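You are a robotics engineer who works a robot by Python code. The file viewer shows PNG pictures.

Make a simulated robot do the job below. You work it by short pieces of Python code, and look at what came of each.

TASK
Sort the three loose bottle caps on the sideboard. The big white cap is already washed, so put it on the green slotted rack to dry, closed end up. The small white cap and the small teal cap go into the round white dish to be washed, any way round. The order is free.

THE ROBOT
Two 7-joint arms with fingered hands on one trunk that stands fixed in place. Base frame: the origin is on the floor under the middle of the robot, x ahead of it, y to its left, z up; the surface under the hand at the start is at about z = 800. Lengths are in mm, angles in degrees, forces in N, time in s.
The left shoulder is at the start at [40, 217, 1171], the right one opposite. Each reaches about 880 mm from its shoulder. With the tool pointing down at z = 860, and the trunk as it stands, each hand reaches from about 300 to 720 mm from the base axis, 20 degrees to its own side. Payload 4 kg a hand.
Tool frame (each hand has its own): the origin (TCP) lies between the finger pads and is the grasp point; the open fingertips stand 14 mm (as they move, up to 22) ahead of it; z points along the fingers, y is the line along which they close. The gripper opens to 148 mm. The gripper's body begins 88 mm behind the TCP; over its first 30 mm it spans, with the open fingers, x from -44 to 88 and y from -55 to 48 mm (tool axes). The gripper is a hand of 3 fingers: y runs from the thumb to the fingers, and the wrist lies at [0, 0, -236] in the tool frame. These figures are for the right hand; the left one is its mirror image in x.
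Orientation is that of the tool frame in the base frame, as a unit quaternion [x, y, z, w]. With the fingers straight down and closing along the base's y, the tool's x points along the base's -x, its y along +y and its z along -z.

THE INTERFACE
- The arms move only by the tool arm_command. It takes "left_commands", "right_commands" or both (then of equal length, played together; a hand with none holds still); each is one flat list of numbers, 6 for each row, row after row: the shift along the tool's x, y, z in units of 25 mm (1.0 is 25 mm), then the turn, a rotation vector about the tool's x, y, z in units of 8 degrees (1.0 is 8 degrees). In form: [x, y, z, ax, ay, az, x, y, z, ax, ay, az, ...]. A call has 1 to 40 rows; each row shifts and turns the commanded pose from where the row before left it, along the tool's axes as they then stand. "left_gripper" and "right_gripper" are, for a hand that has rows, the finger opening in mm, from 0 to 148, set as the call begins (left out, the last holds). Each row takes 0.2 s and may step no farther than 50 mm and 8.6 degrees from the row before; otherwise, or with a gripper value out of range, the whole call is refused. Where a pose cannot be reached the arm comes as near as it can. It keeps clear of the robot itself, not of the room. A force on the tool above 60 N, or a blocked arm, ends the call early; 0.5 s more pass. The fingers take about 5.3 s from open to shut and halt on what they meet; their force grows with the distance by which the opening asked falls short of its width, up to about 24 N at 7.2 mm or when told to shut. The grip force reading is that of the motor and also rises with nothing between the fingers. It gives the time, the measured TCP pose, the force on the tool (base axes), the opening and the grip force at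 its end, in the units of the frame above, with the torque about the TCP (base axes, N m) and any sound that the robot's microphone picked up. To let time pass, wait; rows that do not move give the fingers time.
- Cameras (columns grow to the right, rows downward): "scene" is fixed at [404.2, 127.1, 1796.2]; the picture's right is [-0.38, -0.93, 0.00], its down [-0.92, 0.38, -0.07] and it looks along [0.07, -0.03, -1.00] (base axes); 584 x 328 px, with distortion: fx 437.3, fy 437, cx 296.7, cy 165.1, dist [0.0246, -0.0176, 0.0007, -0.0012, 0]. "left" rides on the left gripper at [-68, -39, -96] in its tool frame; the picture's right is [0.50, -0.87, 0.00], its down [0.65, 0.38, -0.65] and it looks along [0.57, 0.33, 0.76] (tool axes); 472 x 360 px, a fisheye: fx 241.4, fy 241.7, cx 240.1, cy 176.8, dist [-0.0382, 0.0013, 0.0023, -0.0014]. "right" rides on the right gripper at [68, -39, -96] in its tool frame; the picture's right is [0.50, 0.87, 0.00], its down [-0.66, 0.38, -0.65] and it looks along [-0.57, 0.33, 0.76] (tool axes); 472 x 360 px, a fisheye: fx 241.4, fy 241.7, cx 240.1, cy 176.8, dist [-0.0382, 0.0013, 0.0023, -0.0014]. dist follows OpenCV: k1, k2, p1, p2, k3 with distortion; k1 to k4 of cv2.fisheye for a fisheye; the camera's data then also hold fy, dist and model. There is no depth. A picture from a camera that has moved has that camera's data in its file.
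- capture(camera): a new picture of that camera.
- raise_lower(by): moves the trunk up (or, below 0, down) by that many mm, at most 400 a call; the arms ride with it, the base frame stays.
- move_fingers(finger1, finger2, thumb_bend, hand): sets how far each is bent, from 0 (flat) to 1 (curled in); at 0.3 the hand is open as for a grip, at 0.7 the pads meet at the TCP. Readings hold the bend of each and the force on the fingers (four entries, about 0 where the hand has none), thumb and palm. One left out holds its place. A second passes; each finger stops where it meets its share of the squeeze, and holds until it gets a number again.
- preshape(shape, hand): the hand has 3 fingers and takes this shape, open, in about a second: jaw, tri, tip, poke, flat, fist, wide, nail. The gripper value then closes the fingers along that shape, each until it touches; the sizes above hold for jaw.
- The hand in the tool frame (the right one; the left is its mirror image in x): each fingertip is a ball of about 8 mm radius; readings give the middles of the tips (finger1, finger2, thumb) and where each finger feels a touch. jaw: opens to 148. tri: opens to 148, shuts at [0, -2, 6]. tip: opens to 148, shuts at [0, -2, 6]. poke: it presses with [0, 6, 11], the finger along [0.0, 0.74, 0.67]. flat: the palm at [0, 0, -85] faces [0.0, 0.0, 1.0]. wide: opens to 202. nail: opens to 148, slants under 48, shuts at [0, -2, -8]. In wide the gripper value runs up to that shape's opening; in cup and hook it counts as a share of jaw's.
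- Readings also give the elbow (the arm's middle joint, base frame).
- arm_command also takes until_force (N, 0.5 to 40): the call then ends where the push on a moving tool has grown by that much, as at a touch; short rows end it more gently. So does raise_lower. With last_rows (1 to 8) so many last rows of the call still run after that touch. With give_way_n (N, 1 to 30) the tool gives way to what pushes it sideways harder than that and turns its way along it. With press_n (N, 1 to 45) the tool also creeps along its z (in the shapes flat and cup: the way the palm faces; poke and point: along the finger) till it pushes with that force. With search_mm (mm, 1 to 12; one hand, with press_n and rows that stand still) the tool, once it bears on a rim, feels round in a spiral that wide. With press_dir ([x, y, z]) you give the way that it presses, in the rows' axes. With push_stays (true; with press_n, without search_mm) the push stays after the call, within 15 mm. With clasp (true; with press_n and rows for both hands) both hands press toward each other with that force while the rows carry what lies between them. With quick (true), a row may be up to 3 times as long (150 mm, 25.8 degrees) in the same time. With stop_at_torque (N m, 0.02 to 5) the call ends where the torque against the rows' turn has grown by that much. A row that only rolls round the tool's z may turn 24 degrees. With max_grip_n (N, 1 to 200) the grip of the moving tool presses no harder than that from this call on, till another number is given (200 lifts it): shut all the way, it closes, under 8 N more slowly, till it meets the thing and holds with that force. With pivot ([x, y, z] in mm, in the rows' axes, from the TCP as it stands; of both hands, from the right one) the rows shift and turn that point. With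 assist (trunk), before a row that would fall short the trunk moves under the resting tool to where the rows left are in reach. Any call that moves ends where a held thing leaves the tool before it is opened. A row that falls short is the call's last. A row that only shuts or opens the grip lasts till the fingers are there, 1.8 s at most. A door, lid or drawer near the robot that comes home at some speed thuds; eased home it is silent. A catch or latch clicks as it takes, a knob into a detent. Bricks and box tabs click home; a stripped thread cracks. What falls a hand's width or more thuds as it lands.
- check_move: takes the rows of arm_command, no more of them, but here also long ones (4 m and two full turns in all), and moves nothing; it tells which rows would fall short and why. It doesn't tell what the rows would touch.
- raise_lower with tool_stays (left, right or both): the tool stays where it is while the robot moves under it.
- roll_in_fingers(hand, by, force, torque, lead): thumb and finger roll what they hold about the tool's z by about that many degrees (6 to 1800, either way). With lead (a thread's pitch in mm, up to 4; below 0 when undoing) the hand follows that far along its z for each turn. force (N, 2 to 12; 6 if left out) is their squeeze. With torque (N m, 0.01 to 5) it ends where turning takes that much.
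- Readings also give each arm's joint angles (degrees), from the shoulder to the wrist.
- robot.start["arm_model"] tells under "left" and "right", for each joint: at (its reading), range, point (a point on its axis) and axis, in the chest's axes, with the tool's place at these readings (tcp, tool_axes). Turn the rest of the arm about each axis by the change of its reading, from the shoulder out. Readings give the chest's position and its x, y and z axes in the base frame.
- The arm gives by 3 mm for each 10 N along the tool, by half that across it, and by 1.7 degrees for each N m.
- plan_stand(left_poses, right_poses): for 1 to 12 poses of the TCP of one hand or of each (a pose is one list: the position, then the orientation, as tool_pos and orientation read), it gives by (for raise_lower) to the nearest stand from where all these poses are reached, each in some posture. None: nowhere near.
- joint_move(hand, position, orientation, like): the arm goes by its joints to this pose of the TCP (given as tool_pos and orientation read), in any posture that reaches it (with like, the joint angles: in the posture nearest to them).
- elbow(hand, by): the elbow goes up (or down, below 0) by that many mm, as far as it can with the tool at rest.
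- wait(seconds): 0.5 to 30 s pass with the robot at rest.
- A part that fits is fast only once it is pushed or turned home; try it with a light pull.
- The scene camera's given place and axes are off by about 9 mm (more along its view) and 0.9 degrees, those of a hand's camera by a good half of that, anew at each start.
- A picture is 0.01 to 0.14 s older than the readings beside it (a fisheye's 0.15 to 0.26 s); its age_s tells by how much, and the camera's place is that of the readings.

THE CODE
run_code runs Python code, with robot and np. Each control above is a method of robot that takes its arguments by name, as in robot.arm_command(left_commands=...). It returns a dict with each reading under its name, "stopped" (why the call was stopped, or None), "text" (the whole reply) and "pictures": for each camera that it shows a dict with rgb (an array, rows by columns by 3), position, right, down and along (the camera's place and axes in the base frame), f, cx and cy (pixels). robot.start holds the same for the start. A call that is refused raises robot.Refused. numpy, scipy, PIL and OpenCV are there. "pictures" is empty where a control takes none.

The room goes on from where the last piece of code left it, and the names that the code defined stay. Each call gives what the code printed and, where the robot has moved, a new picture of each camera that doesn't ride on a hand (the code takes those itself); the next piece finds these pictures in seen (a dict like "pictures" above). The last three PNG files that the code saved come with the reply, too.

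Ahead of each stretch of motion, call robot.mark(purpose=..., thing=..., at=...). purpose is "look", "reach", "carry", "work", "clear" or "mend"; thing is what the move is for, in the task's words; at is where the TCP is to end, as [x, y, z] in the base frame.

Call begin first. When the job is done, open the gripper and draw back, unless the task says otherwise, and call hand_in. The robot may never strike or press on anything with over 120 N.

Request:
begin()

```text
The code runs in /workdir/runs/start0.
time: 0.0
left_tool_pos: [418.9, 303.6, 1121.0]
left_orientation: [0.0, 1.0, 0.0, 0.0]
left_ft_force: [-0.6, -0.7, -0.2]
left_moment: [0.02, 0.02, -0.02]
left_grip_width: 148.0
left_grasp_force: 0.1
left_shape: jaw
left_bend: [0.3, 0.3, 0.3]
left_finger forces: [0.0, 0.0, 0.1, 0.0, 0.0, 0.1]
left_fingertips: [[-71.0, 40.1, 6.0], [70.4, 40.9, 6.5], [0.4, -82.4, 6.3]]
left_joint angles: [114.6, 56.7, -86.9, 109.3, -120.6, 136.9, -85.5]
left_elbow: [244.2, 503.1, 1264.2]
right_tool_pos: [517.2, -77.1, 1148.0]
right_orientation: [0.0, 1.0, 0.0, -0.001]
right_ft_force: [-1.4, 0.1, 0.0]
right_moment: [0.0, -0.01, -0.04]
right_grip_width: 147.9
right_grasp_force: 0.0
right_shape: jaw
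right_bend: [0.3, 0.3, 0.3]
right_finger forces: [0.0, 0.1, 0.0, 0.0, 0.1, 0.0]
right_fingertips: [[70.5, 40.9, 6.4], [-70.8, 40.5, 6.5], [-0.7, -81.9, 6.6]]
right_joint angles: [111.7, 18.7, -84.8, 79.6, -120.4, 132.8, 105.4]
right_elbow: [368.6, -307.3, 1306.5]
trunk travel left (down, up): [-341.0, 164.0]
chest position: [5.1, 1.2, 1169.3]
chest axes: [[1.0, 0.0, -0.0045], [0.0, 1.0, -0.0011], [0.0045, 0.0011, 1.0]]
at 0 s; pictures: scene
```

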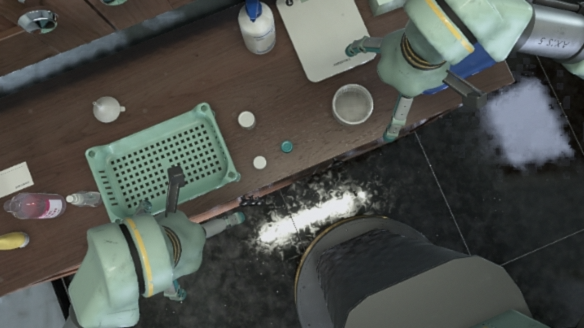

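```python
import cv2, json
from PIL import Image
s=robot.start
print(s.keys())
print({k:(v if k!='rgb' else v.shape) for k,v in s['pictures']['scene'].items()})
print(s['arm_model'])
P=s['pictures']['scene']
im=P['rgb']
Image.fromarray(im).resize((584*3,328*3),Image.LANCZOS).save('s.png')
L=robot.capture(camera='left'); R=robot.capture(camera='right')
print(L.keys())
for n,c in (('left',L),('right',R)):
    p=c['pictures'][n]
    print({k:(v if k!='rgb' else v.shape) for k,v in p.items()})
    Image.fromarray(p['rgb']).resize((472*2,720),Image.LANCZOS).save(n+'.png')
```

```text
dict_keys(['stopped', 'text', 'time', 'left_tool_pos', 'left_orientation', 'left_ft_force', 'left_moment', 'left_grip_width', 'left_grasp_force', 'left_shape', 'left_bend', 'left_finger forces', 'left_fingertips', 'left_joint angles', 'left_elbow', 'right_tool_pos', 'right_orientation', 'right_ft_force', 'right_moment', 'right_grip_width', 'right_grasp_force', 'right_shape', 'right_bend', 'right_finger forces', 'right_fingertips', 'right_joint angles', 'right_elbow', 'trunk travel left (down, up)', 'chest position', 'chest axes', 'pictures', 'arm_model'])
{'position': array([ 404.2,  127.1, 1796.2]), 'right': array([-0.3782, -0.9257,  0.    ]), 'down': array([-0.9232,  0.3771, -0.0746]), 'along': array([ 0.0691, -0.0282, -0.9972]), 'f': 437.3, 'cx': 296.7, 'cy': 165.1, 'fy': 437.0, 'dist': array([ 0.0246, -0.0176,  0.0007, -0.0012,  0.    ]), 'model': 'radial', 'age_s': 0.048, 'rgb': (328, 584, 3)}
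{'left': {'at': [114.61, 56.72, -86.94, 109.26, -120.6, 136.86, -85.53], 'range': [[-66.0, 170.0], [-23.0, 147.0], [-147.0, 147.0], [2.0, 144.0], [-164.0, 164.0], [-164.0, 164.0], [-172.0, 172.0]], 'point': [[34.7, 145.1, 1.1], [34.7, 215.3, 1.2], [89.3, 306.8, 26.6], [238.7, 504.0, 97.8], [307.2, 451.8, 135.0], [407.2, 301.9, 191.7], [407.6, 302.0, 136.7]], 'axis': [[0.0, -1.0, -0.0011], [-0.4205, -0.001, 0.9073], [-0.4979, -0.8357, -0.2317], [0.4604, -0.0283, -0.8873], [-0.5295, 0.7934, -0.3001], [0.0633, 0.8625, 0.502], [-0.0082, -0.0015, 1.0]], 'slides': [False, False, False, False, False, False, False], 'tcp': [409.1, 302.2, -43.9], 'tool_axes': [[-1.0, -0.0001, -0.0082], [-0.0001, 1.0, 0.0015], [0.0082, 0.0015, -1.0]]}, 'right': {'at': [111.67, 18.73, -84.82, 79.63, -120.45, 132.83, 105.43], 'range': [[-66.0, 170.0], [-23.0, 147.0], [-147.0, 147.0], [2.0, 144.0], [-164.0, 164.0], [-164.0, 164.0], [-172.0, 172.0]], 'point': [[34.7, -147.7, 0.8], [34.7, -217.9, 0.7], [131.0, -253.1, 39.5], [363.5, -306.9, 135.9], [425.1, -244.2, 168.8], [503.8, -80.0, 218.7], [504.2, -79.9, 163.8]], 'axis': [[0.0, -1.0, -0.0011], [0.3734, 0.001, -0.9277], [0.8785, -0.3215, 0.3533], [-0.3988, -0.0866, 0.9129], [0.4167, 0.8697, 0.2645], [-0.2264, 0.8357, -0.5003], [0.0077, 0.002, -1.0]], 'slides': [False, False, False, False, False, False, False], 'tcp': [505.6, -79.5, -16.9], 'tool_axes': [[-1.0, 0.0002, -0.0077], [0.0001, 1.0, 0.002], [0.0077, 0.002, -1.0]]}}
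dict_keys(['stopped', 'text', 'taken', 'pictures'])
{'position': array([ 486.8,  266.7, 1217.1]), 'right': array([-0.4998, -0.8661, -0.0009]), 'down': array([-0.6552,  0.3774,  0.6545]), 'along': array([-0.5664,  0.3277, -0.7561]), 'f': 241.4, 'cx': 240.1, 'cy': 176.8, 'fy': 241.7, 'dist': array([-0.0382,  0.0013,  0.0023, -0.0014]), 'model': 'fisheye', 'age_s': 0.217, 'rgb': (360, 472, 3)}
{'position': array([ 447.3, -116.1, 1244.1]), 'right': array([-0.4995,  0.8663,  0.0009]), 'down': array([0.656 , 0.3775, 0.6536]), 'along': array([ 0.5659,  0.3271, -0.7569]), 'f': 241.4, 'cx': 240.1, 'cy': 176.8, 'fy': 241.7, 'dist': array([-0.0382,  0.0013,  0.0023, -0.0014]), 'model': 'fisheye', 'age_s': 0.185, 'rgb': (360, 472, 3)}
at 0 s; pictures: s.png, left.png, right.png
```

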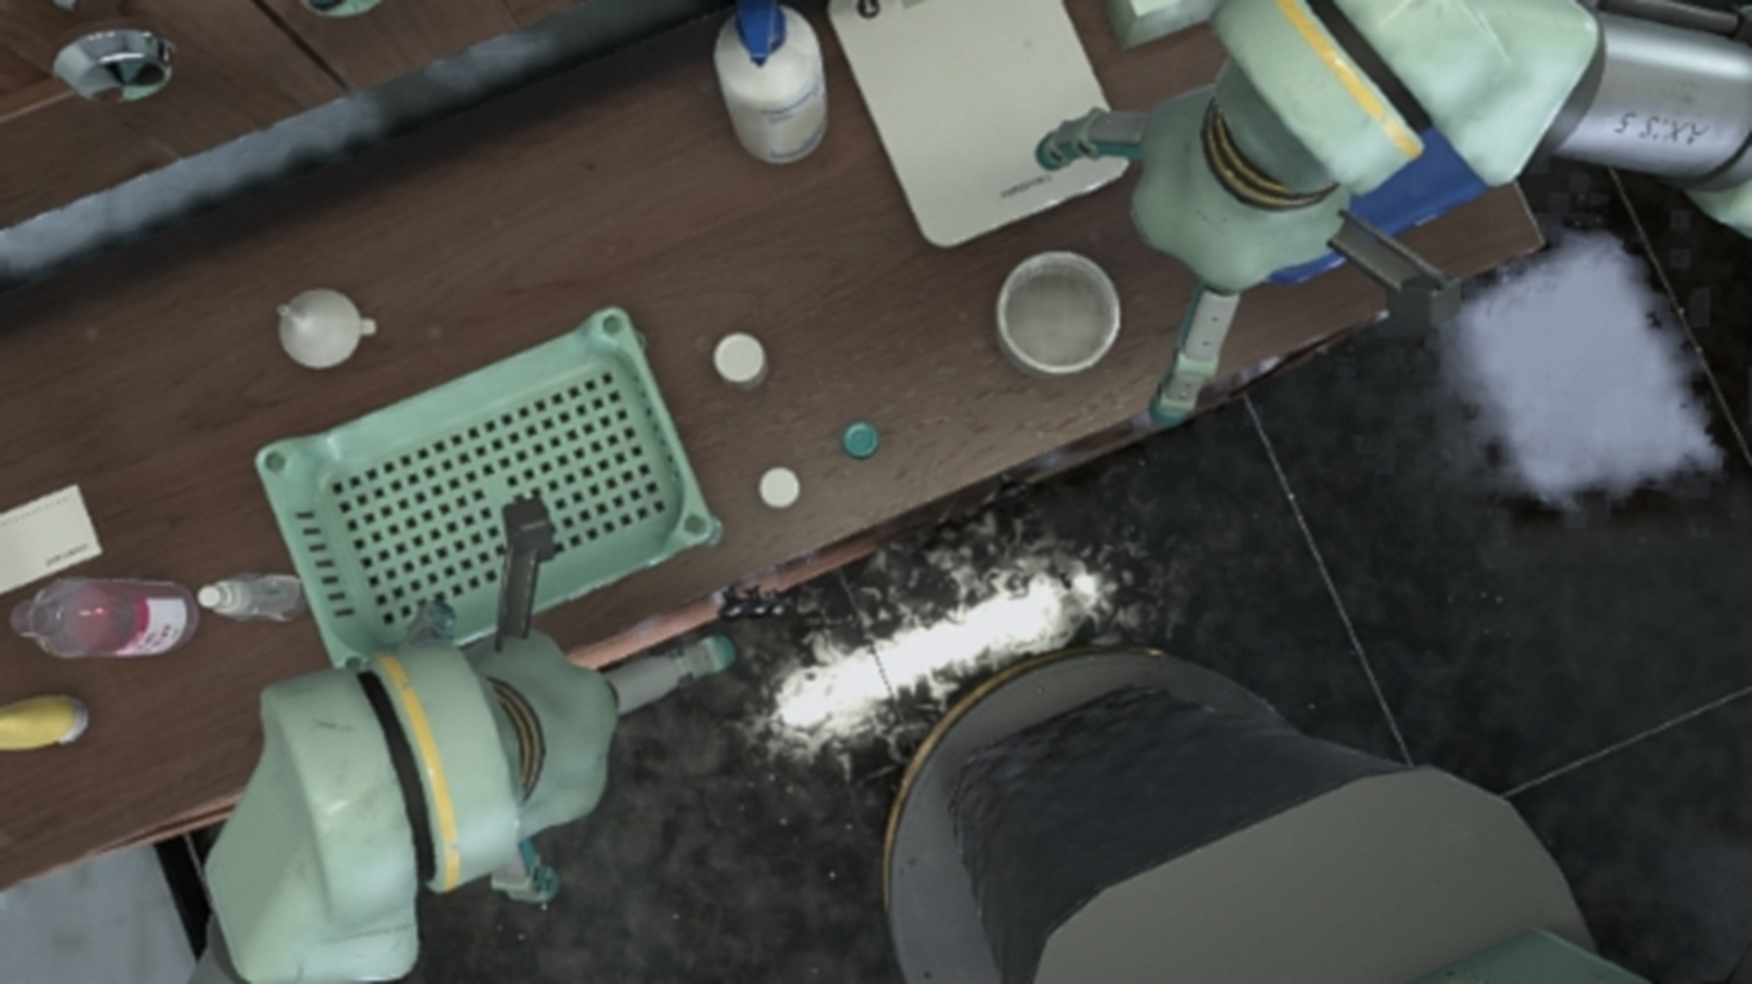

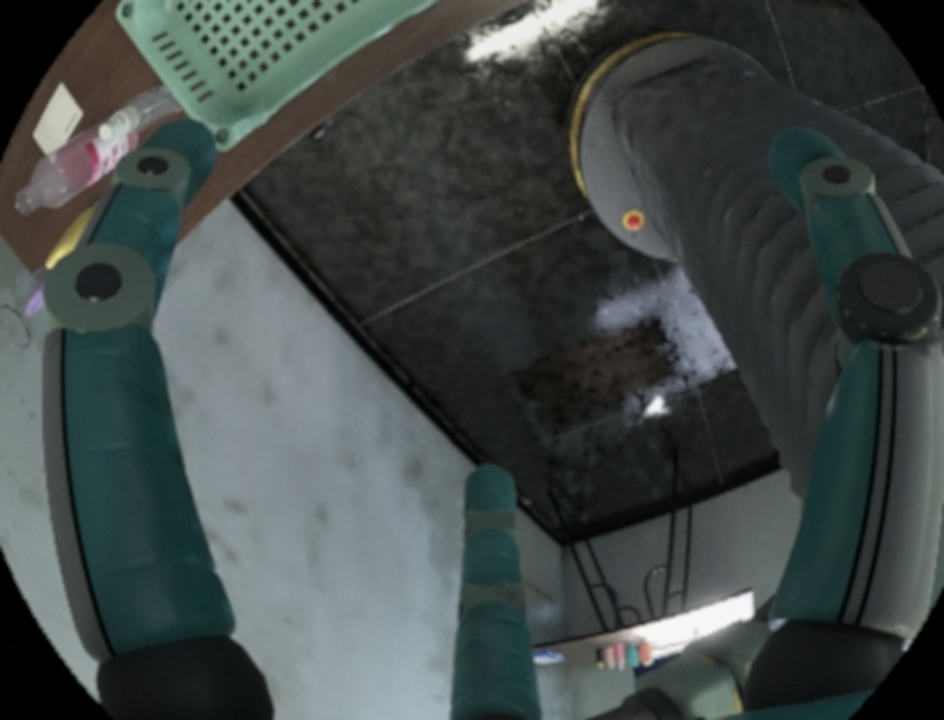

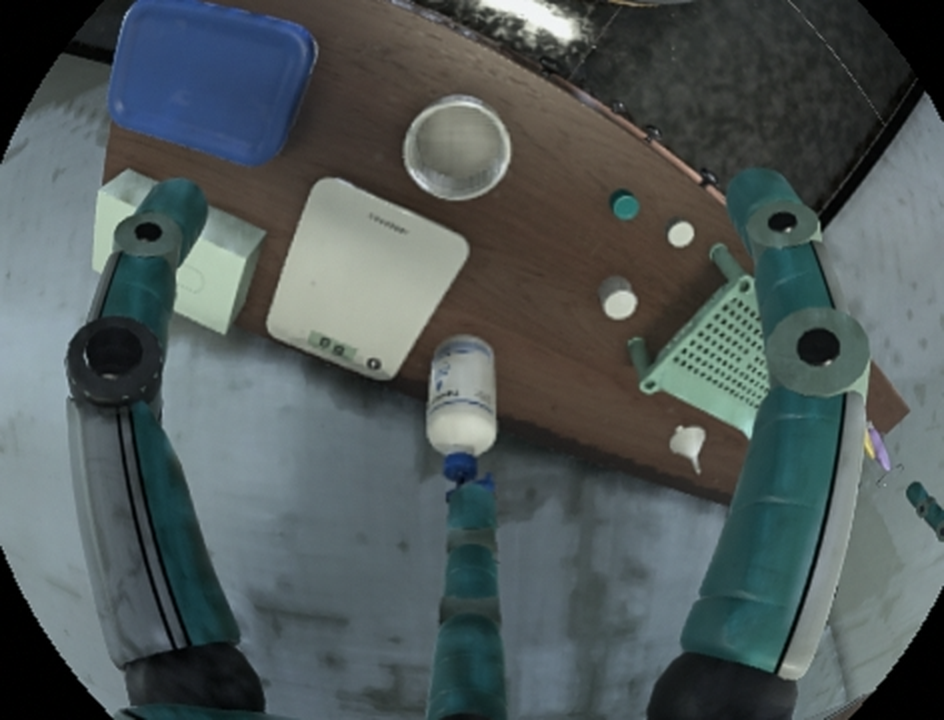

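```python
from scipy.spatial.transform import Rotation as Rot
from PIL import ImageDraw
S0=s['pictures']['scene']; R0=R['pictures']['right']; L0=L['pictures']['left']
def Kof(p): return np.array([[p['f'],0,p['cx']],[0,p['fy'],p['cy']],[0,0,1.]])
def axes(p): return np.stack([p['right'],p['down'],p['along']],1)
def ray(p,u,v):
    pt=np.array([[[u,v]]],float)
    if p['model']=='fisheye': n=cv2.fisheye.undistortPoints(pt,Kof(p),np.array(p['dist']))[0,0]
    else: n=cv2.undistortPoints(pt,Kof(p),np.array(p['dist']))[0,0]
    d=axes(p)@np.array([n[0],n[1],1.]); return np.array(p['position']),d/np.linalg.norm(d)
def onz(p,u,v,z):
    o,d=ray(p,u,v); return o+d*(z-o[2])/d[2]
def proj(p,X):
    X=np.atleast_2d(np.array(X,float)); c=(X-p['position'])@axes(p)
    if p['model']=='fisheye': r=cv2.fisheye.projectPoints(c[None],np.zeros(3),np.zeros(3),Kof(p),np.array(p['dist']))[0][0]
    else: r=cv2.projectPoints(c,np.zeros(3),np.zeros(3),Kof(p),np.array(p['dist']))[0][:,0]
    return r
def tri(*obs):
    A=np.zeros((3,3));b=np.zeros(3);rs=[]
    for p,u,v in obs:
        o,d=ray(p,u,v);M=np.eye(3)-np.outer(d,d);A+=M;b+=M@o;rs.append((o,M))
    X=np.linalg.solve(A,b); return X,[round(float(np.linalg.norm(M@(X-o))),1) for o,M in rs]
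def zoom(p,box,k,name,grid=10,pts=None):
    x0,y0,x1,y1=box
    im=Image.fromarray(p['rgb']).crop(box).resize(((x1-x0)*k,(y1-y0)*k),Image.BICUBIC)
    d=ImageDraw.Draw(im)
    for x in range((x0//grid+1)*grid,x1,grid):
        X=(x-x0+.5)*k; d.line([X,0,X,8],fill='yellow'); d.text((X+2,8),str(x),fill='yellow')
    for y in range((y0//grid+1)*grid,y1,grid):
        Y=(y-y0+.5)*k; d.line([0,Y,8,Y],fill='yellow'); d.text((10,Y-4),str(y),fill='yellow')
    if pts is not None:
        for u,v in pts:
            X=(u-x0+.5)*k;Y=(v-y0+.5)*k; d.ellipse([X-1,Y-1,X+1,Y+1],fill='red')
    im.save(name)
zoom(S0,(190,90,310,190),9,'a.png')
zoom(R0,(280,80,400,210),8,'b.png')
zoom(S0,(70,90,250,240),6,'c.png')
```

```text
at 0 s; pictures: a.png, b.png, c.png
```

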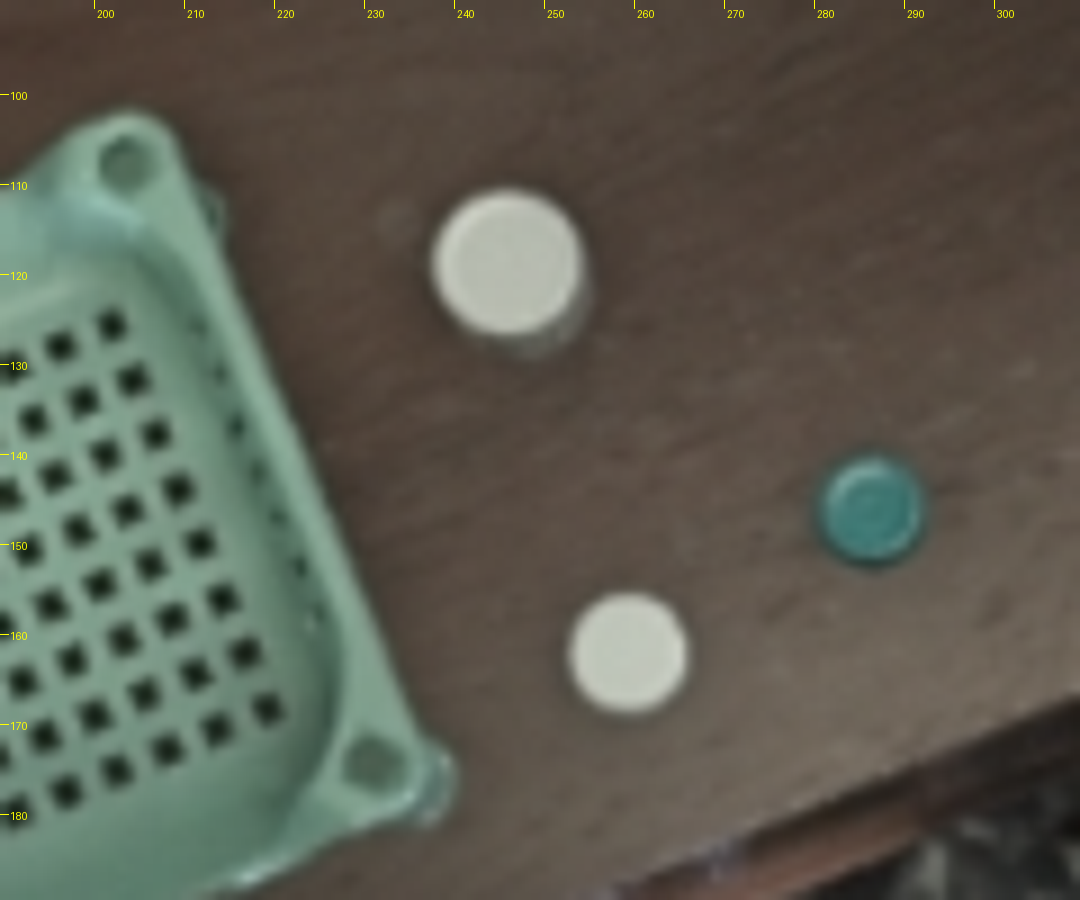

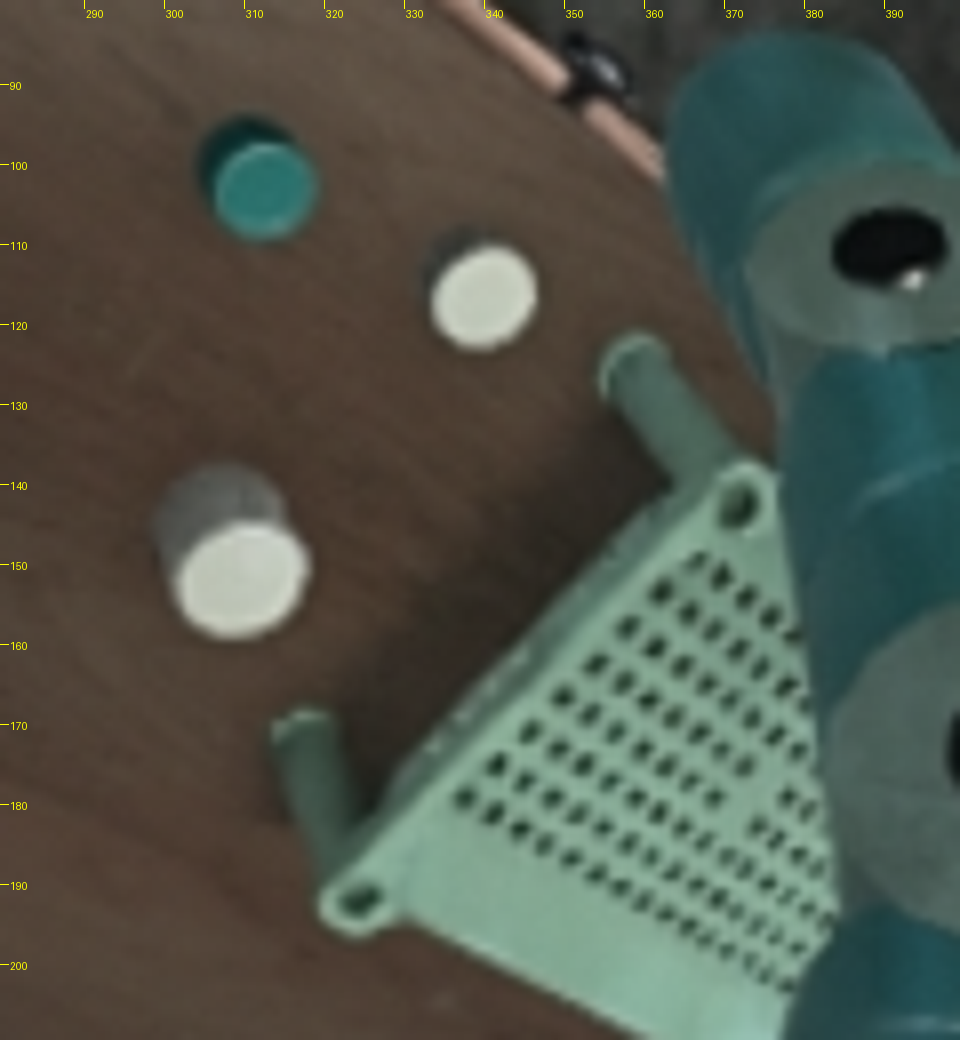

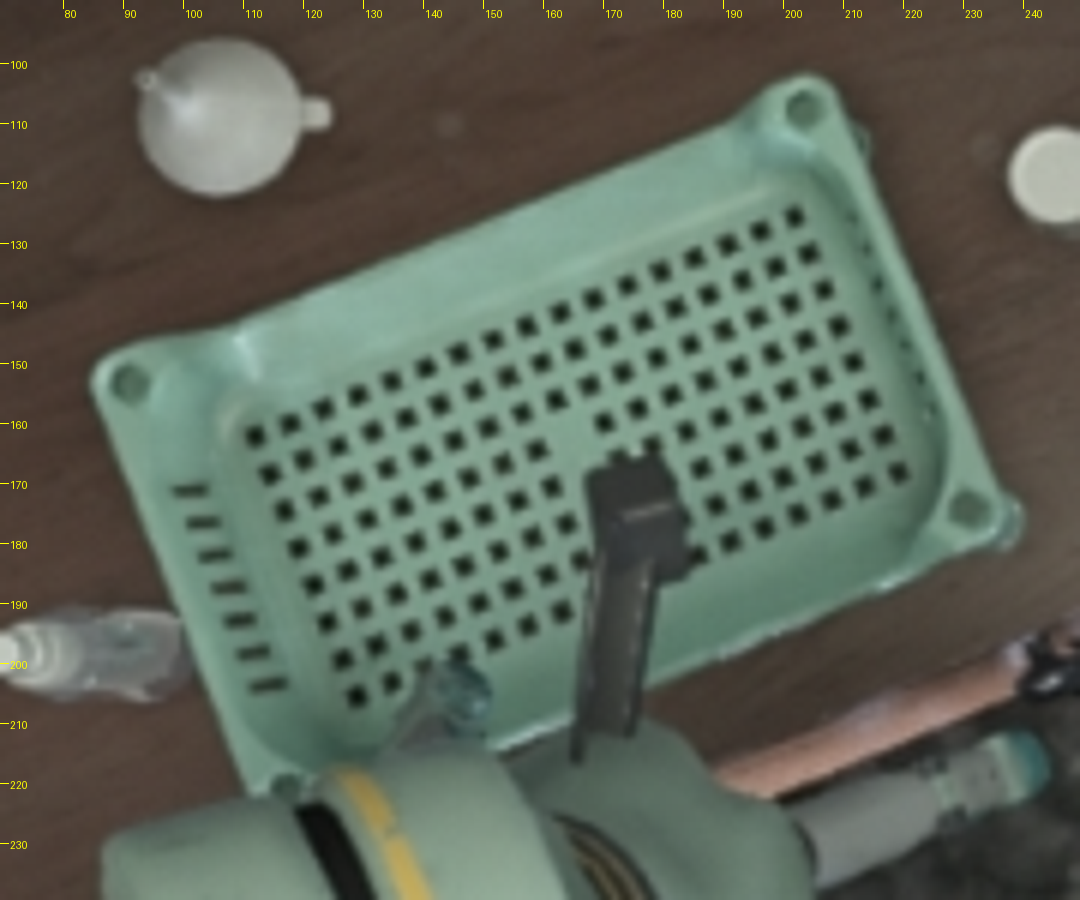

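```python
pairs={'big':((245.8,118.6),(309.6,152)),'small':((259.3,162),(340,116.7)),'teal':((286.3,146),(312.6,103.3)),
'hole1':((203.5,107.6),(324.5,192)),'hole2':((231,174.4),(371.8,142.6)),'g1':((202,125.6),(337.7,179.2)),'g8':((219.3,168.2),(366.5,149.5)),'g5':((211.7,150),(354,162.5)),
'dish':((352.3,104),(228.3,75.5))}
for k,(a,b) in pairs.items(): print(k,tri((S0,*a),(R0,*b)), onz(S0,*a,800))
print(onz(R0,307,145,800),onz(R0,310.5,100,800),onz(R0,359,126,800),onz(R0,317.5,171.5,800))
zoom(S0,(320,70,390,140),12,'a.png')
zoom(R0,(190,35,270,115),11,'b.png')
zoom(L0,(40,0,240,100),6,'c.png')
```

```text
big (array([618.41679936, 163.94392024, 821.71427041]), [6.3, 6.3]) [616.93785189 166.71389478 800.        ]
small (array([517.12833918, 174.59793048, 804.28470429]), [5.5, 5.5]) [512.13033663 175.3336437  800.        ]
teal (array([528.04516432, 103.6348706 , 803.97060246]), [5.6, 5.6]) [522.9119062  104.37805484 800.        ]
hole1 (array([664.47113987, 236.81181341, 869.42269995]), [6.3, 6.3]) [677.44195942 247.28378841 800.        ]
hole2 (array([508.17019478, 237.39422675, 865.44092927]), [5.0, 5.0]) [510.16809172 245.52468268 800.        ]
g1 (array([632.8595189 , 258.22680829, 846.24427716]), [4.1, 4.1]) [639.73626065 265.72246542 800.        ]
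g8 (array([532.16880937, 258.13341563, 845.92662114]), [4.7, 4.7]) [533.42693305 264.9678947  800.        ]
g5 (array([575.40649753, 258.69782655, 845.12576074]), [4.5, 4.5]) [578.85456321 265.74388141 800.        ]
dish (array([557.13165332, -69.75139902, 832.66746408]), [6.9, 6.9]) [555.70522763 -73.40829778 800.        ]
[622.11995309 159.29243496 800.        ] [531.11881837  96.80819142 800.        ] [512.99733122 233.6547996  800.        ] [668.5247542  233.56436068 800.        ]
at 0 s; pictures: a.png, b.png, c.png
```

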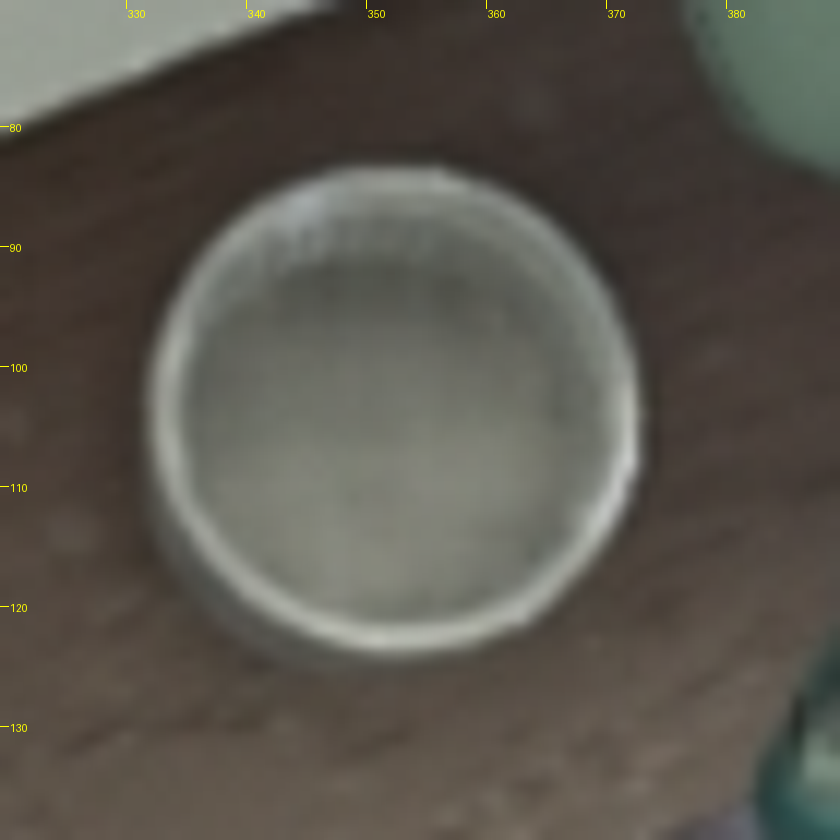

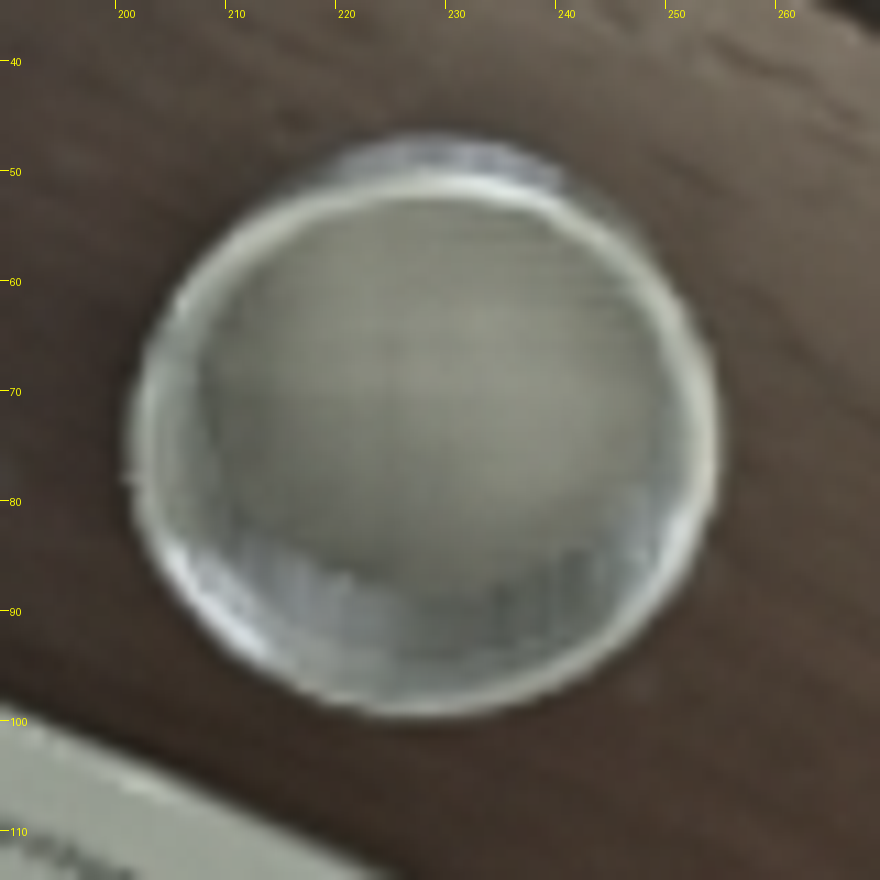

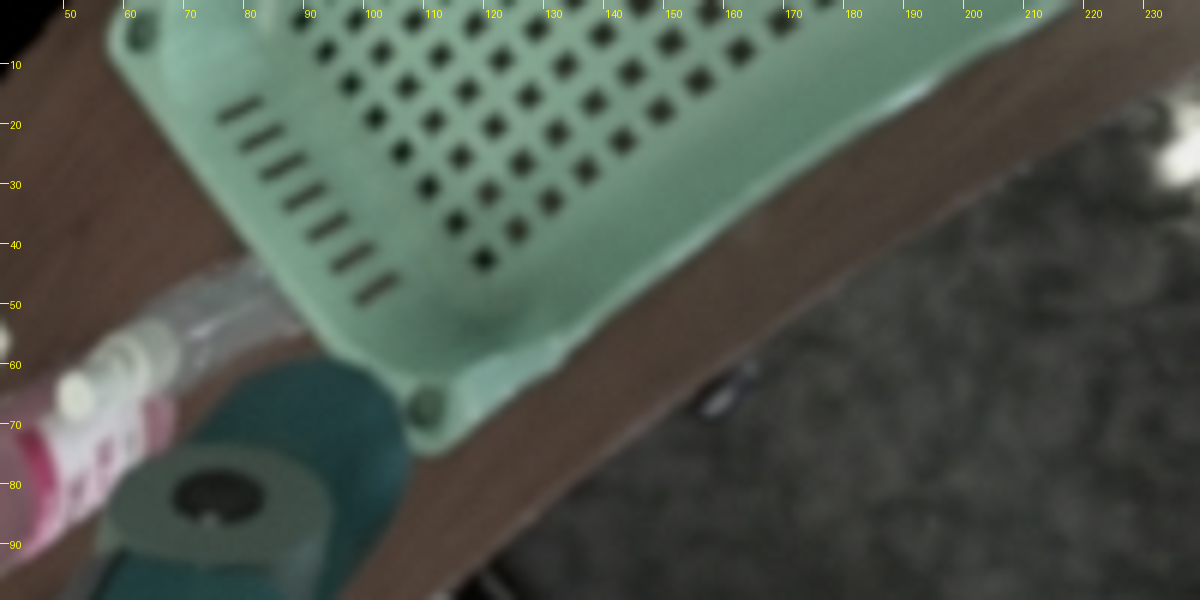

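```python
def pose(r,h): return np.array(r[h+'_tool_pos']),Rot.from_quat(r[h+'_orientation'])
def tips(r,h):
    p,q=pose(r,h); return p+q.apply(np.array(r[h+'_fingertips']))
def ballpts(p,C,rad=8):
    d=C-p['position'];d/=np.linalg.norm(d);a=np.cross(d,[1,0.2,0]);a/=np.linalg.norm(a);b=np.cross(d,a)
    t=np.linspace(0,2*np.pi,30)
    return proj(p,C+rad*(np.outer(np.cos(t),a)+np.outer(np.sin(t),b)))
zoom(R0,(40,60,440,300),4,'a.png',20,np.vstack([ballpts(R0,c) for c in tips(s,'right')]))
zoom(L0,(40,40,440,280),4,'b.png',20,np.vstack([ballpts(L0,c) for c in tips(s,'left')]))
zoom(S0,(120,30,420,320),5,'c.png',20,np.vstack([ballpts(S0,c) for c in np.vstack([tips(s,'left'),tips(s,'right')])]))
print(proj(S0,tips(s,'left')),proj(S0,tips(s,'right')),proj(R0,tips(s,'right')),proj(L0,tips(s,'left')),proj(R0,tips(s,'left')))
```

```text
[[146.09455603 199.61436715]
 [178.48297628 285.87500987]
 [236.9337547  212.3023246 ]] [[386.21317629 130.68637952]
 [350.24024635  45.95325112]
 [442.01466318  57.73866597]] [[376.57249808 103.70482335]
 [238.19497539 247.17687168]
 [ 99.30538746 104.84158303]] [[103.79549533  97.10362773]
 [242.46509071 245.07642553]
 [384.34063722  99.44307364]] [[455.49525076 243.82262858]
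 [507.32099368 191.33832147]
 [474.80702753 195.09714521]]
at 0 s; pictures: a.png, b.png, c.png
```

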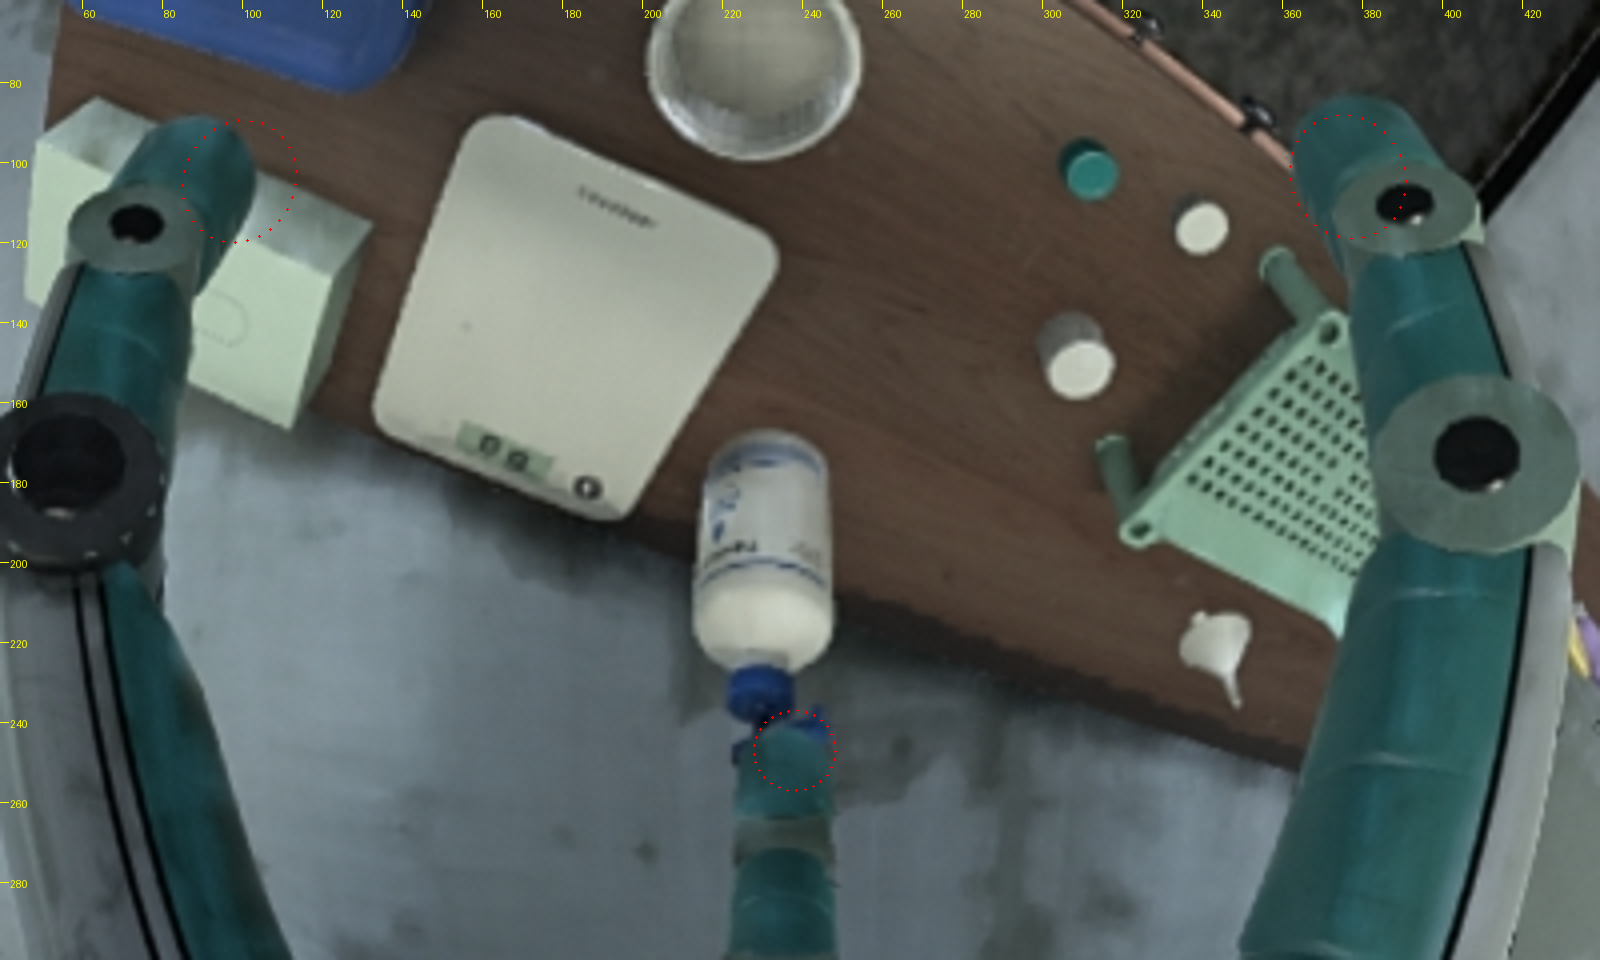

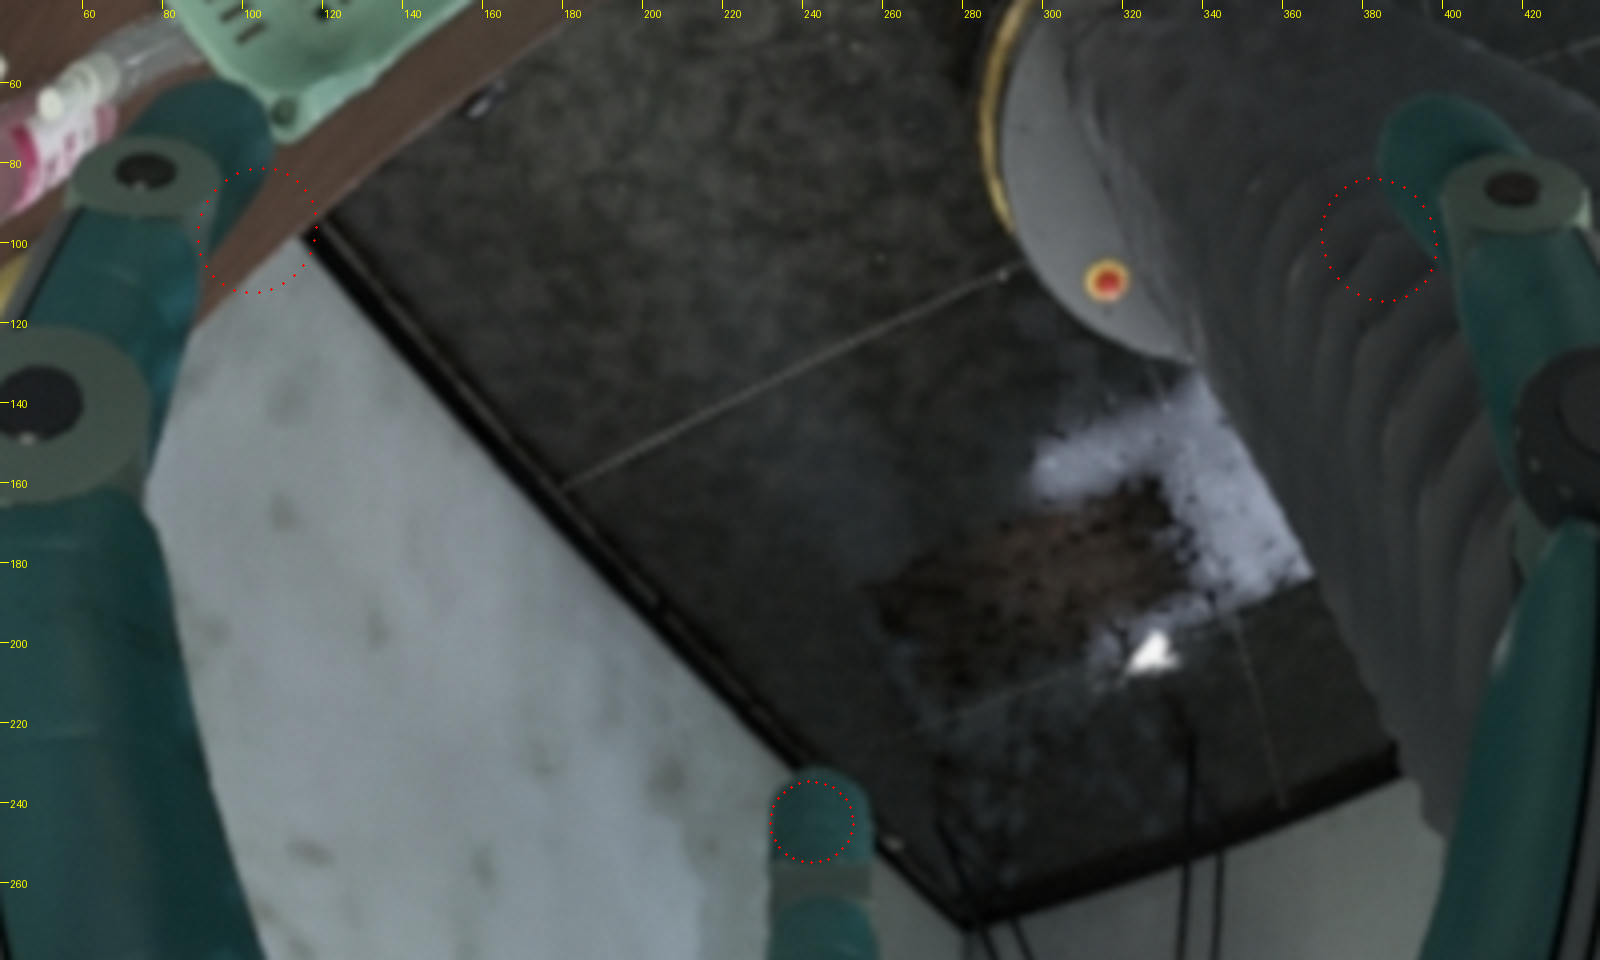

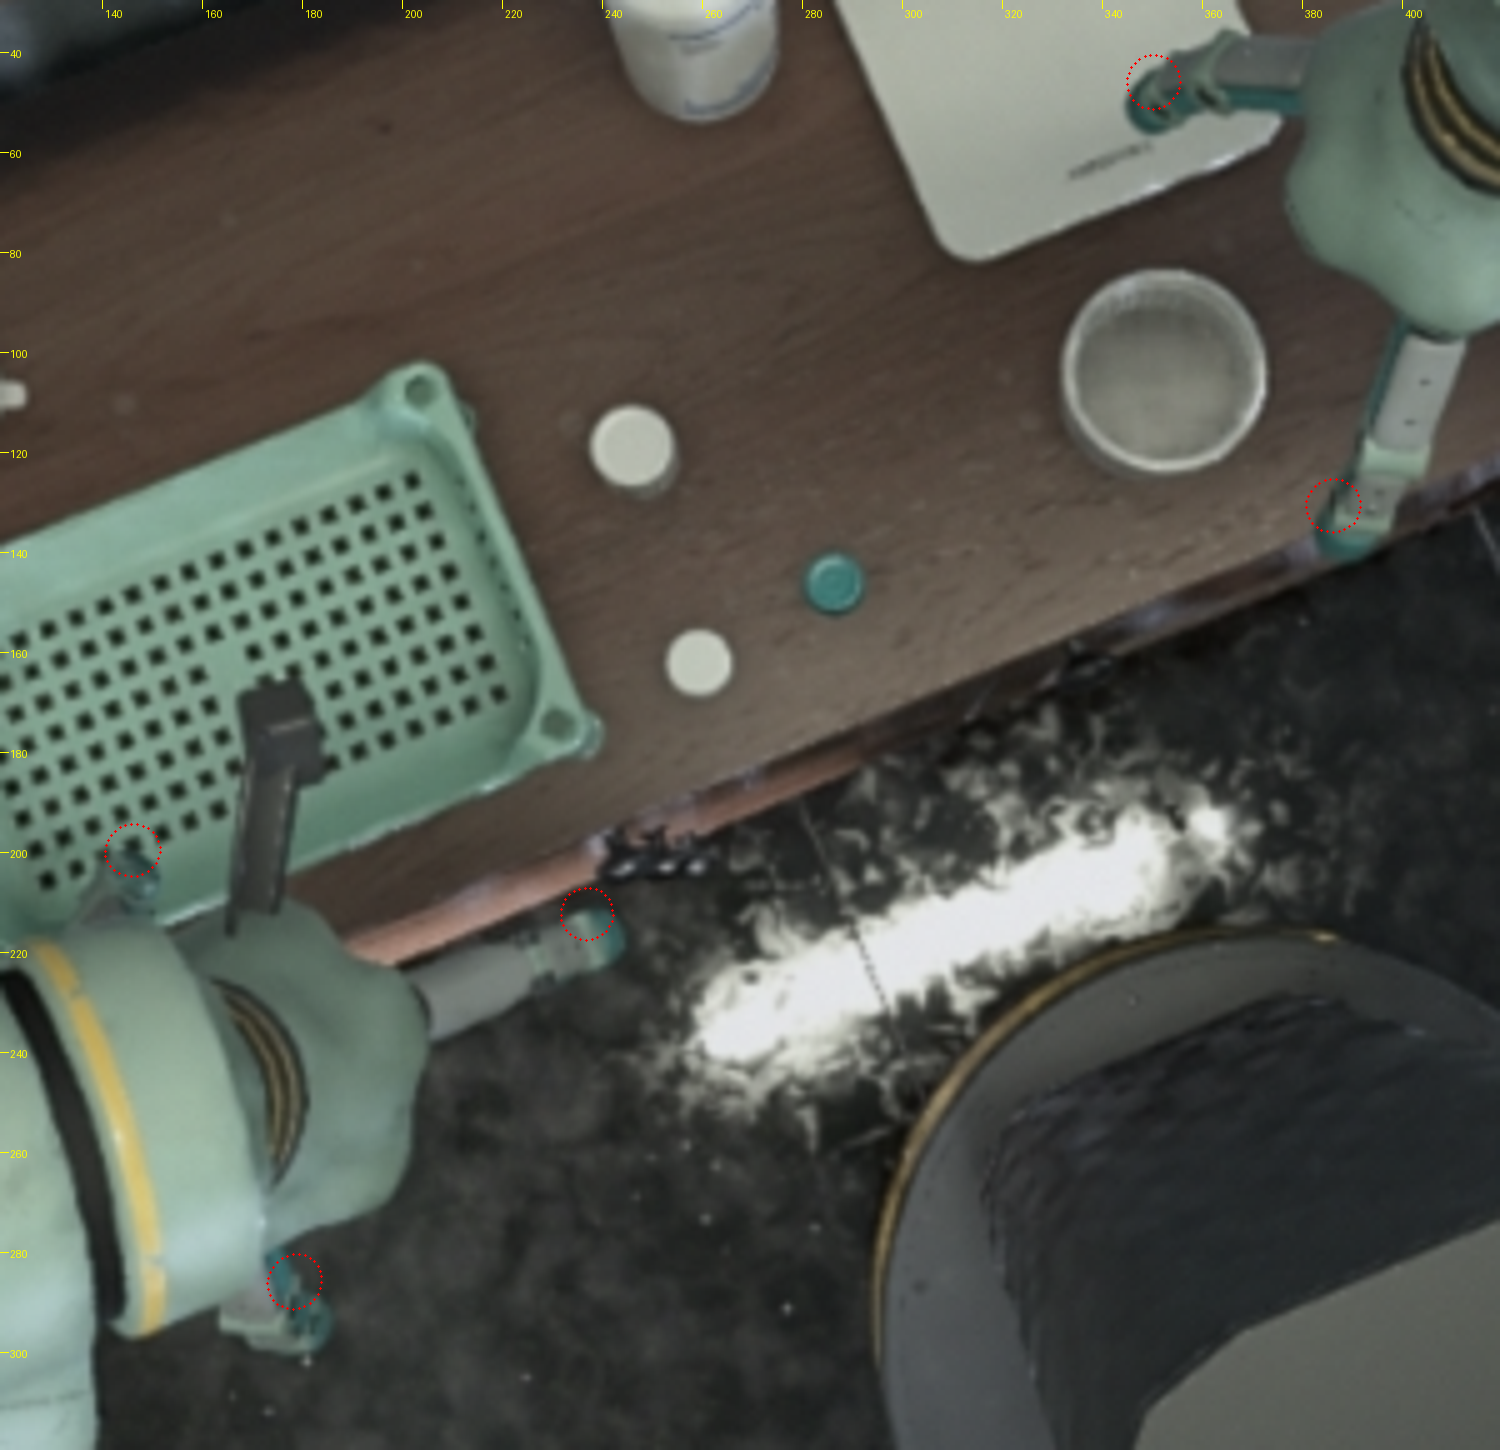

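```python
from scipy.optimize import least_squares
CAL={'scene':np.zeros(6),'left':np.zeros(6),'right':np.zeros(6)}
def corr(p,n,c=None):
    c=CAL[n] if c is None else c
    A=axes(p); q=dict(p); q['position']=p['position']+A@c[:3]
    B=A@Rot.from_rotvec(np.radians(c[3:])).as_matrix(); q['right'],q['down'],q['along']=B.T; return q
known=[]
for X,uv in zip(tips(s,'right'),[(379,101),(235.5,252.5),(87.5,105)]): known.append((R0,'right',X,uv,2.))
for X,uv in zip(tips(s,'left'),[(91,76),(244.5,243.5),(400,79.5)]): known.append((L0,'left',X,uv,2.))
for X,uv in zip(tips(s,'left'),[(146,204.5),(180.5,294),(239,216.7)]): known.append((S0,'scene',X,uv,1.))
for X,uv in zip(tips(s,'right'),[(389,136),(350.5,50.3)]): known.append((S0,'scene',X,uv,1.))
F={k:[(S0,'scene',a),(R0,'right',b)] for k,(a,b) in pairs.items()}
F['funnel']=[(S0,'scene',(93.8,102.5)),(R0,'right',(348.3,235.3))]
for i,(l,a) in enumerate([((120.2,42.7),(129,205.3)),((106.3,24.8),(121.6,186.8)),((93.7,8),(114.4,168.2)),((63,5.3),(91.2,153.3)),((110.7,67.3),(117.3,220.7)),((156,12.9),(163.2,191.4))]):
    F['l%d'%i]=[(S0,'scene',a),(L0,'left',l)]
samez=[['g1','g8','g5','l0','l1','l2','l5'],['hole1','hole2','l3','l4']]
def BA():
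    global PT
    names=list(F); cams=['scene','left','right']
    x0=np.concatenate([CAL[c] for c in cams]+[tri(*[(corr(p,n),*uv) for p,n,uv in F[k]])[0] for k in names])
    def res(x):
        C={c:x[6*i:6*i+6] for i,c in enumerate(cams)}; X=dict(zip(names,x[18:].reshape(-1,3))); r=[]
        r+=list(C['scene']/[6,6,10,.55,.55,.55]); r+=list(C['left']/[4,4,6,.35,.35,.35]); r+=list(C['right']/[4,4,6,.35,.35,.35])
        for p,n,Y,uv,sg in known: r+=list((proj(corr(p,n,C[n]),Y)[0]-uv)/sg)
        for k in names:
            for p,n,uv in F[k]: r+=list((proj(corr(p,n,C[n]),X[k])[0]-uv)/(.3 if n=='scene' else .6))
        for g in samez:
            z=np.array([X[k][2] for k in g]); r+=list((z-z.mean())/1.)
        return np.array(r)
    o=least_squares(res,x0)
    for i,c in enumerate(cams): CAL[c]=o.x[6*i:6*i+6]; print(c,CAL[c].round(2))
    PT=dict(zip(names,o.x[18:].reshape(-1,3)))
    sd=np.sqrt(np.diag(np.linalg.inv(o.jac.T@o.jac)))[18:].reshape(-1,3)
    for k,e in zip(names,sd): print(k,PT[k].round(1),e.round(1))
    print('cost',o.cost,len(o.fun)-len(x0),o.fun[18:18+2*len(known)].round(1))
BA()
Rc=corr(R0,'right');Sc=corr(S0,'scene')
for k,uv in (('big',(307,145)),('teal',(310.5,100)),('small',(338,114.5)),('hole2',(359,126)),('hole1',(317.5,171.5))):
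    zs=np.arange(760,830,.5); e=[np.linalg.norm(proj(Rc,[*PT[k][:2],z])[0]-uv) for z in zs]; print(k,'base',zs[np.argmin(e)],min(e))
```

```text
scene [-8.77  1.35  4.08  0.78  0.53  0.25]
left [-0.56  5.15 15.08 -0.38 -0.17 -0.27]
right [ 2.88 -1.19  7.04  0.09 -0.11  0.28]
big [622.4 160.1 825.3] [1.9 1.5 4.8]
small [522.  169.4 812.3] [1.6 1.5 4.8]
teal [532.2  99.6 813.6] [1.6 1.4 5. ]
hole1 [668.6 233.1 870.8] [1.9 1.5 3.7]
hole2 [513.5 232.2 870.7] [1.3 1.4 3.6]
g1 [638.6 253.5 847.8] [1.9 1.7 4.1]
g8 [538.1 253.2 848.1] [1.5 1.6 4.1]
g5 [581.  253.7 847.9] [1.6 1.6 4.1]
dish [559.4 -69.8 843. ] [2.  1.4 6.8]
funnel [771.1 447.  859.3] [3.1 3.1 5.8]
l0 [537.8 459.2 847.7] [1.5 2.5 4.2]
l1 [580.8 459.8 847.6] [1.7 2.6 4.2]
l2 [624.  459.9 847.5] [1.9 2.6 4.1]
l3 [666.6 486.  871.3] [2.  2.6 3.7]
l4 [513.9 484.9 871.1] [1.4 2.5 3.7]
l5 [537.7 382.1 847.8] [1.5 2.  4.2]
cost 21.943315162600822 49 [ 0.1  0.1 -0.2 -0.4  0.1  0.2  0.4 -0.3 -0.3 -0.5  0.3  0.4  0.4  1.2
 -1.2 -1.  -0.7  1.3 -0.8 -0.8  1.   0.3]
big base 798.5 0.01940197882261069
teal base 797.0 0.06883980659987625
small base 801.5 0.46078739965918375
hole2 base 801.5 0.35807187038567356
hole1 base 798.5 0.07154307139429612
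at 0 s; pictures: none, as the robot has not moved
```

```python
from scipy.spatial.transform import Slerp
from scipy.interpolate import BSpline
DOWN=Rot.from_quat([0,1,0,0])
def yaw(a): return Rot.from_euler('z',a,degrees=True)*DOWN
last=s
def path(p0,pts,n,ease=True):
    C=np.array([p0]+list(pts),float); k=min(2,len(C)-1)
    kn=np.r_[[0]*k,np.linspace(0,1,len(C)-k+1),[1]*k]
    X=BSpline(kn,C,k)(np.linspace(0,1,400)); d=np.r_[0,np.cumsum(np.linalg.norm(np.diff(X,axis=0),axis=1))]
    t=np.arange(1,n+1)/n; u=0.75*(3*t**2-2*t**3)+.25*t if ease else t
    return np.stack([np.interp(u*d[-1],d,X[:,i]) for i in range(3)],1),u
def rows(h,pts,q=None,n=10,ease=True,frm=None):
    p0,q0=pose(last,h) if frm is None else frm
    q=q0 if q is None else q
    X,u=path(p0,pts,n,ease); Q=Slerp([0,1],Rot.concatenate([q0,q]))(np.clip(u,0,1))
    out=[];p,r=p0,q0
    for i in range(n):
        out+=list(r.inv().apply(X[i]-p)/25)+list(np.degrees((r.inv()*Q[i]).as_rotvec())/8); p,r=X[i],Q[i]
    return [float(v) for v in out]
def show(r,h):
    print('t',r['time'],'stopped',r['stopped'])
    for k in r:
        if k.startswith(h+'_'): print(' ',k,r[k])
    ex=[l for l in r['text'].split('\n') if not l.startswith(('left_','right_','time','chest axes'))]; print(ex)
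def cmd(h,rw,grip=None,**kw):
    global last
    a={h+'_commands':rw}
    if grip is not None: a[h+'_gripper']=grip
    last=robot.arm_command(**a,**kw); show(last,h); return last
print(robot.check_move(left_commands=rows('left',[[622,160,895]],DOWN,14)+[0,0,3,0,0,0, 0,0,-5,0,0,0, 1.4,7,0,0,0,0, 0,0,3,0,0,0])['text'])
print(robot.check_move(right_commands=rows('right',[[532,100,895]],DOWN,14)+[0,0,3.2,0,0,0])['text'])
print(robot.check_move(right_commands=rows('right',[[522,169,895]],DOWN,14)+[0,0,3.2,0,0,0])['text'])
```

```text
every row is in reach
left fingertips at the last pose, as now bent (base frame): [[657.0, 376.0, 865.0], [515.0, 376.0, 865.0], [586.0, 253.0, 865.0]]
every row is in reach
right fingertips at the last pose, as now bent (base frame): [[459.0, 140.0, 810.0], [601.0, 140.0, 810.0], [530.0, 17.0, 810.0]]
every row is in reach
right fingertips at the last pose, as now bent (base frame): [[449.0, 209.0, 810.0], [591.0, 209.0, 810.0], [520.0, 86.0, 810.0]]
at 0 s; pictures: scene
```

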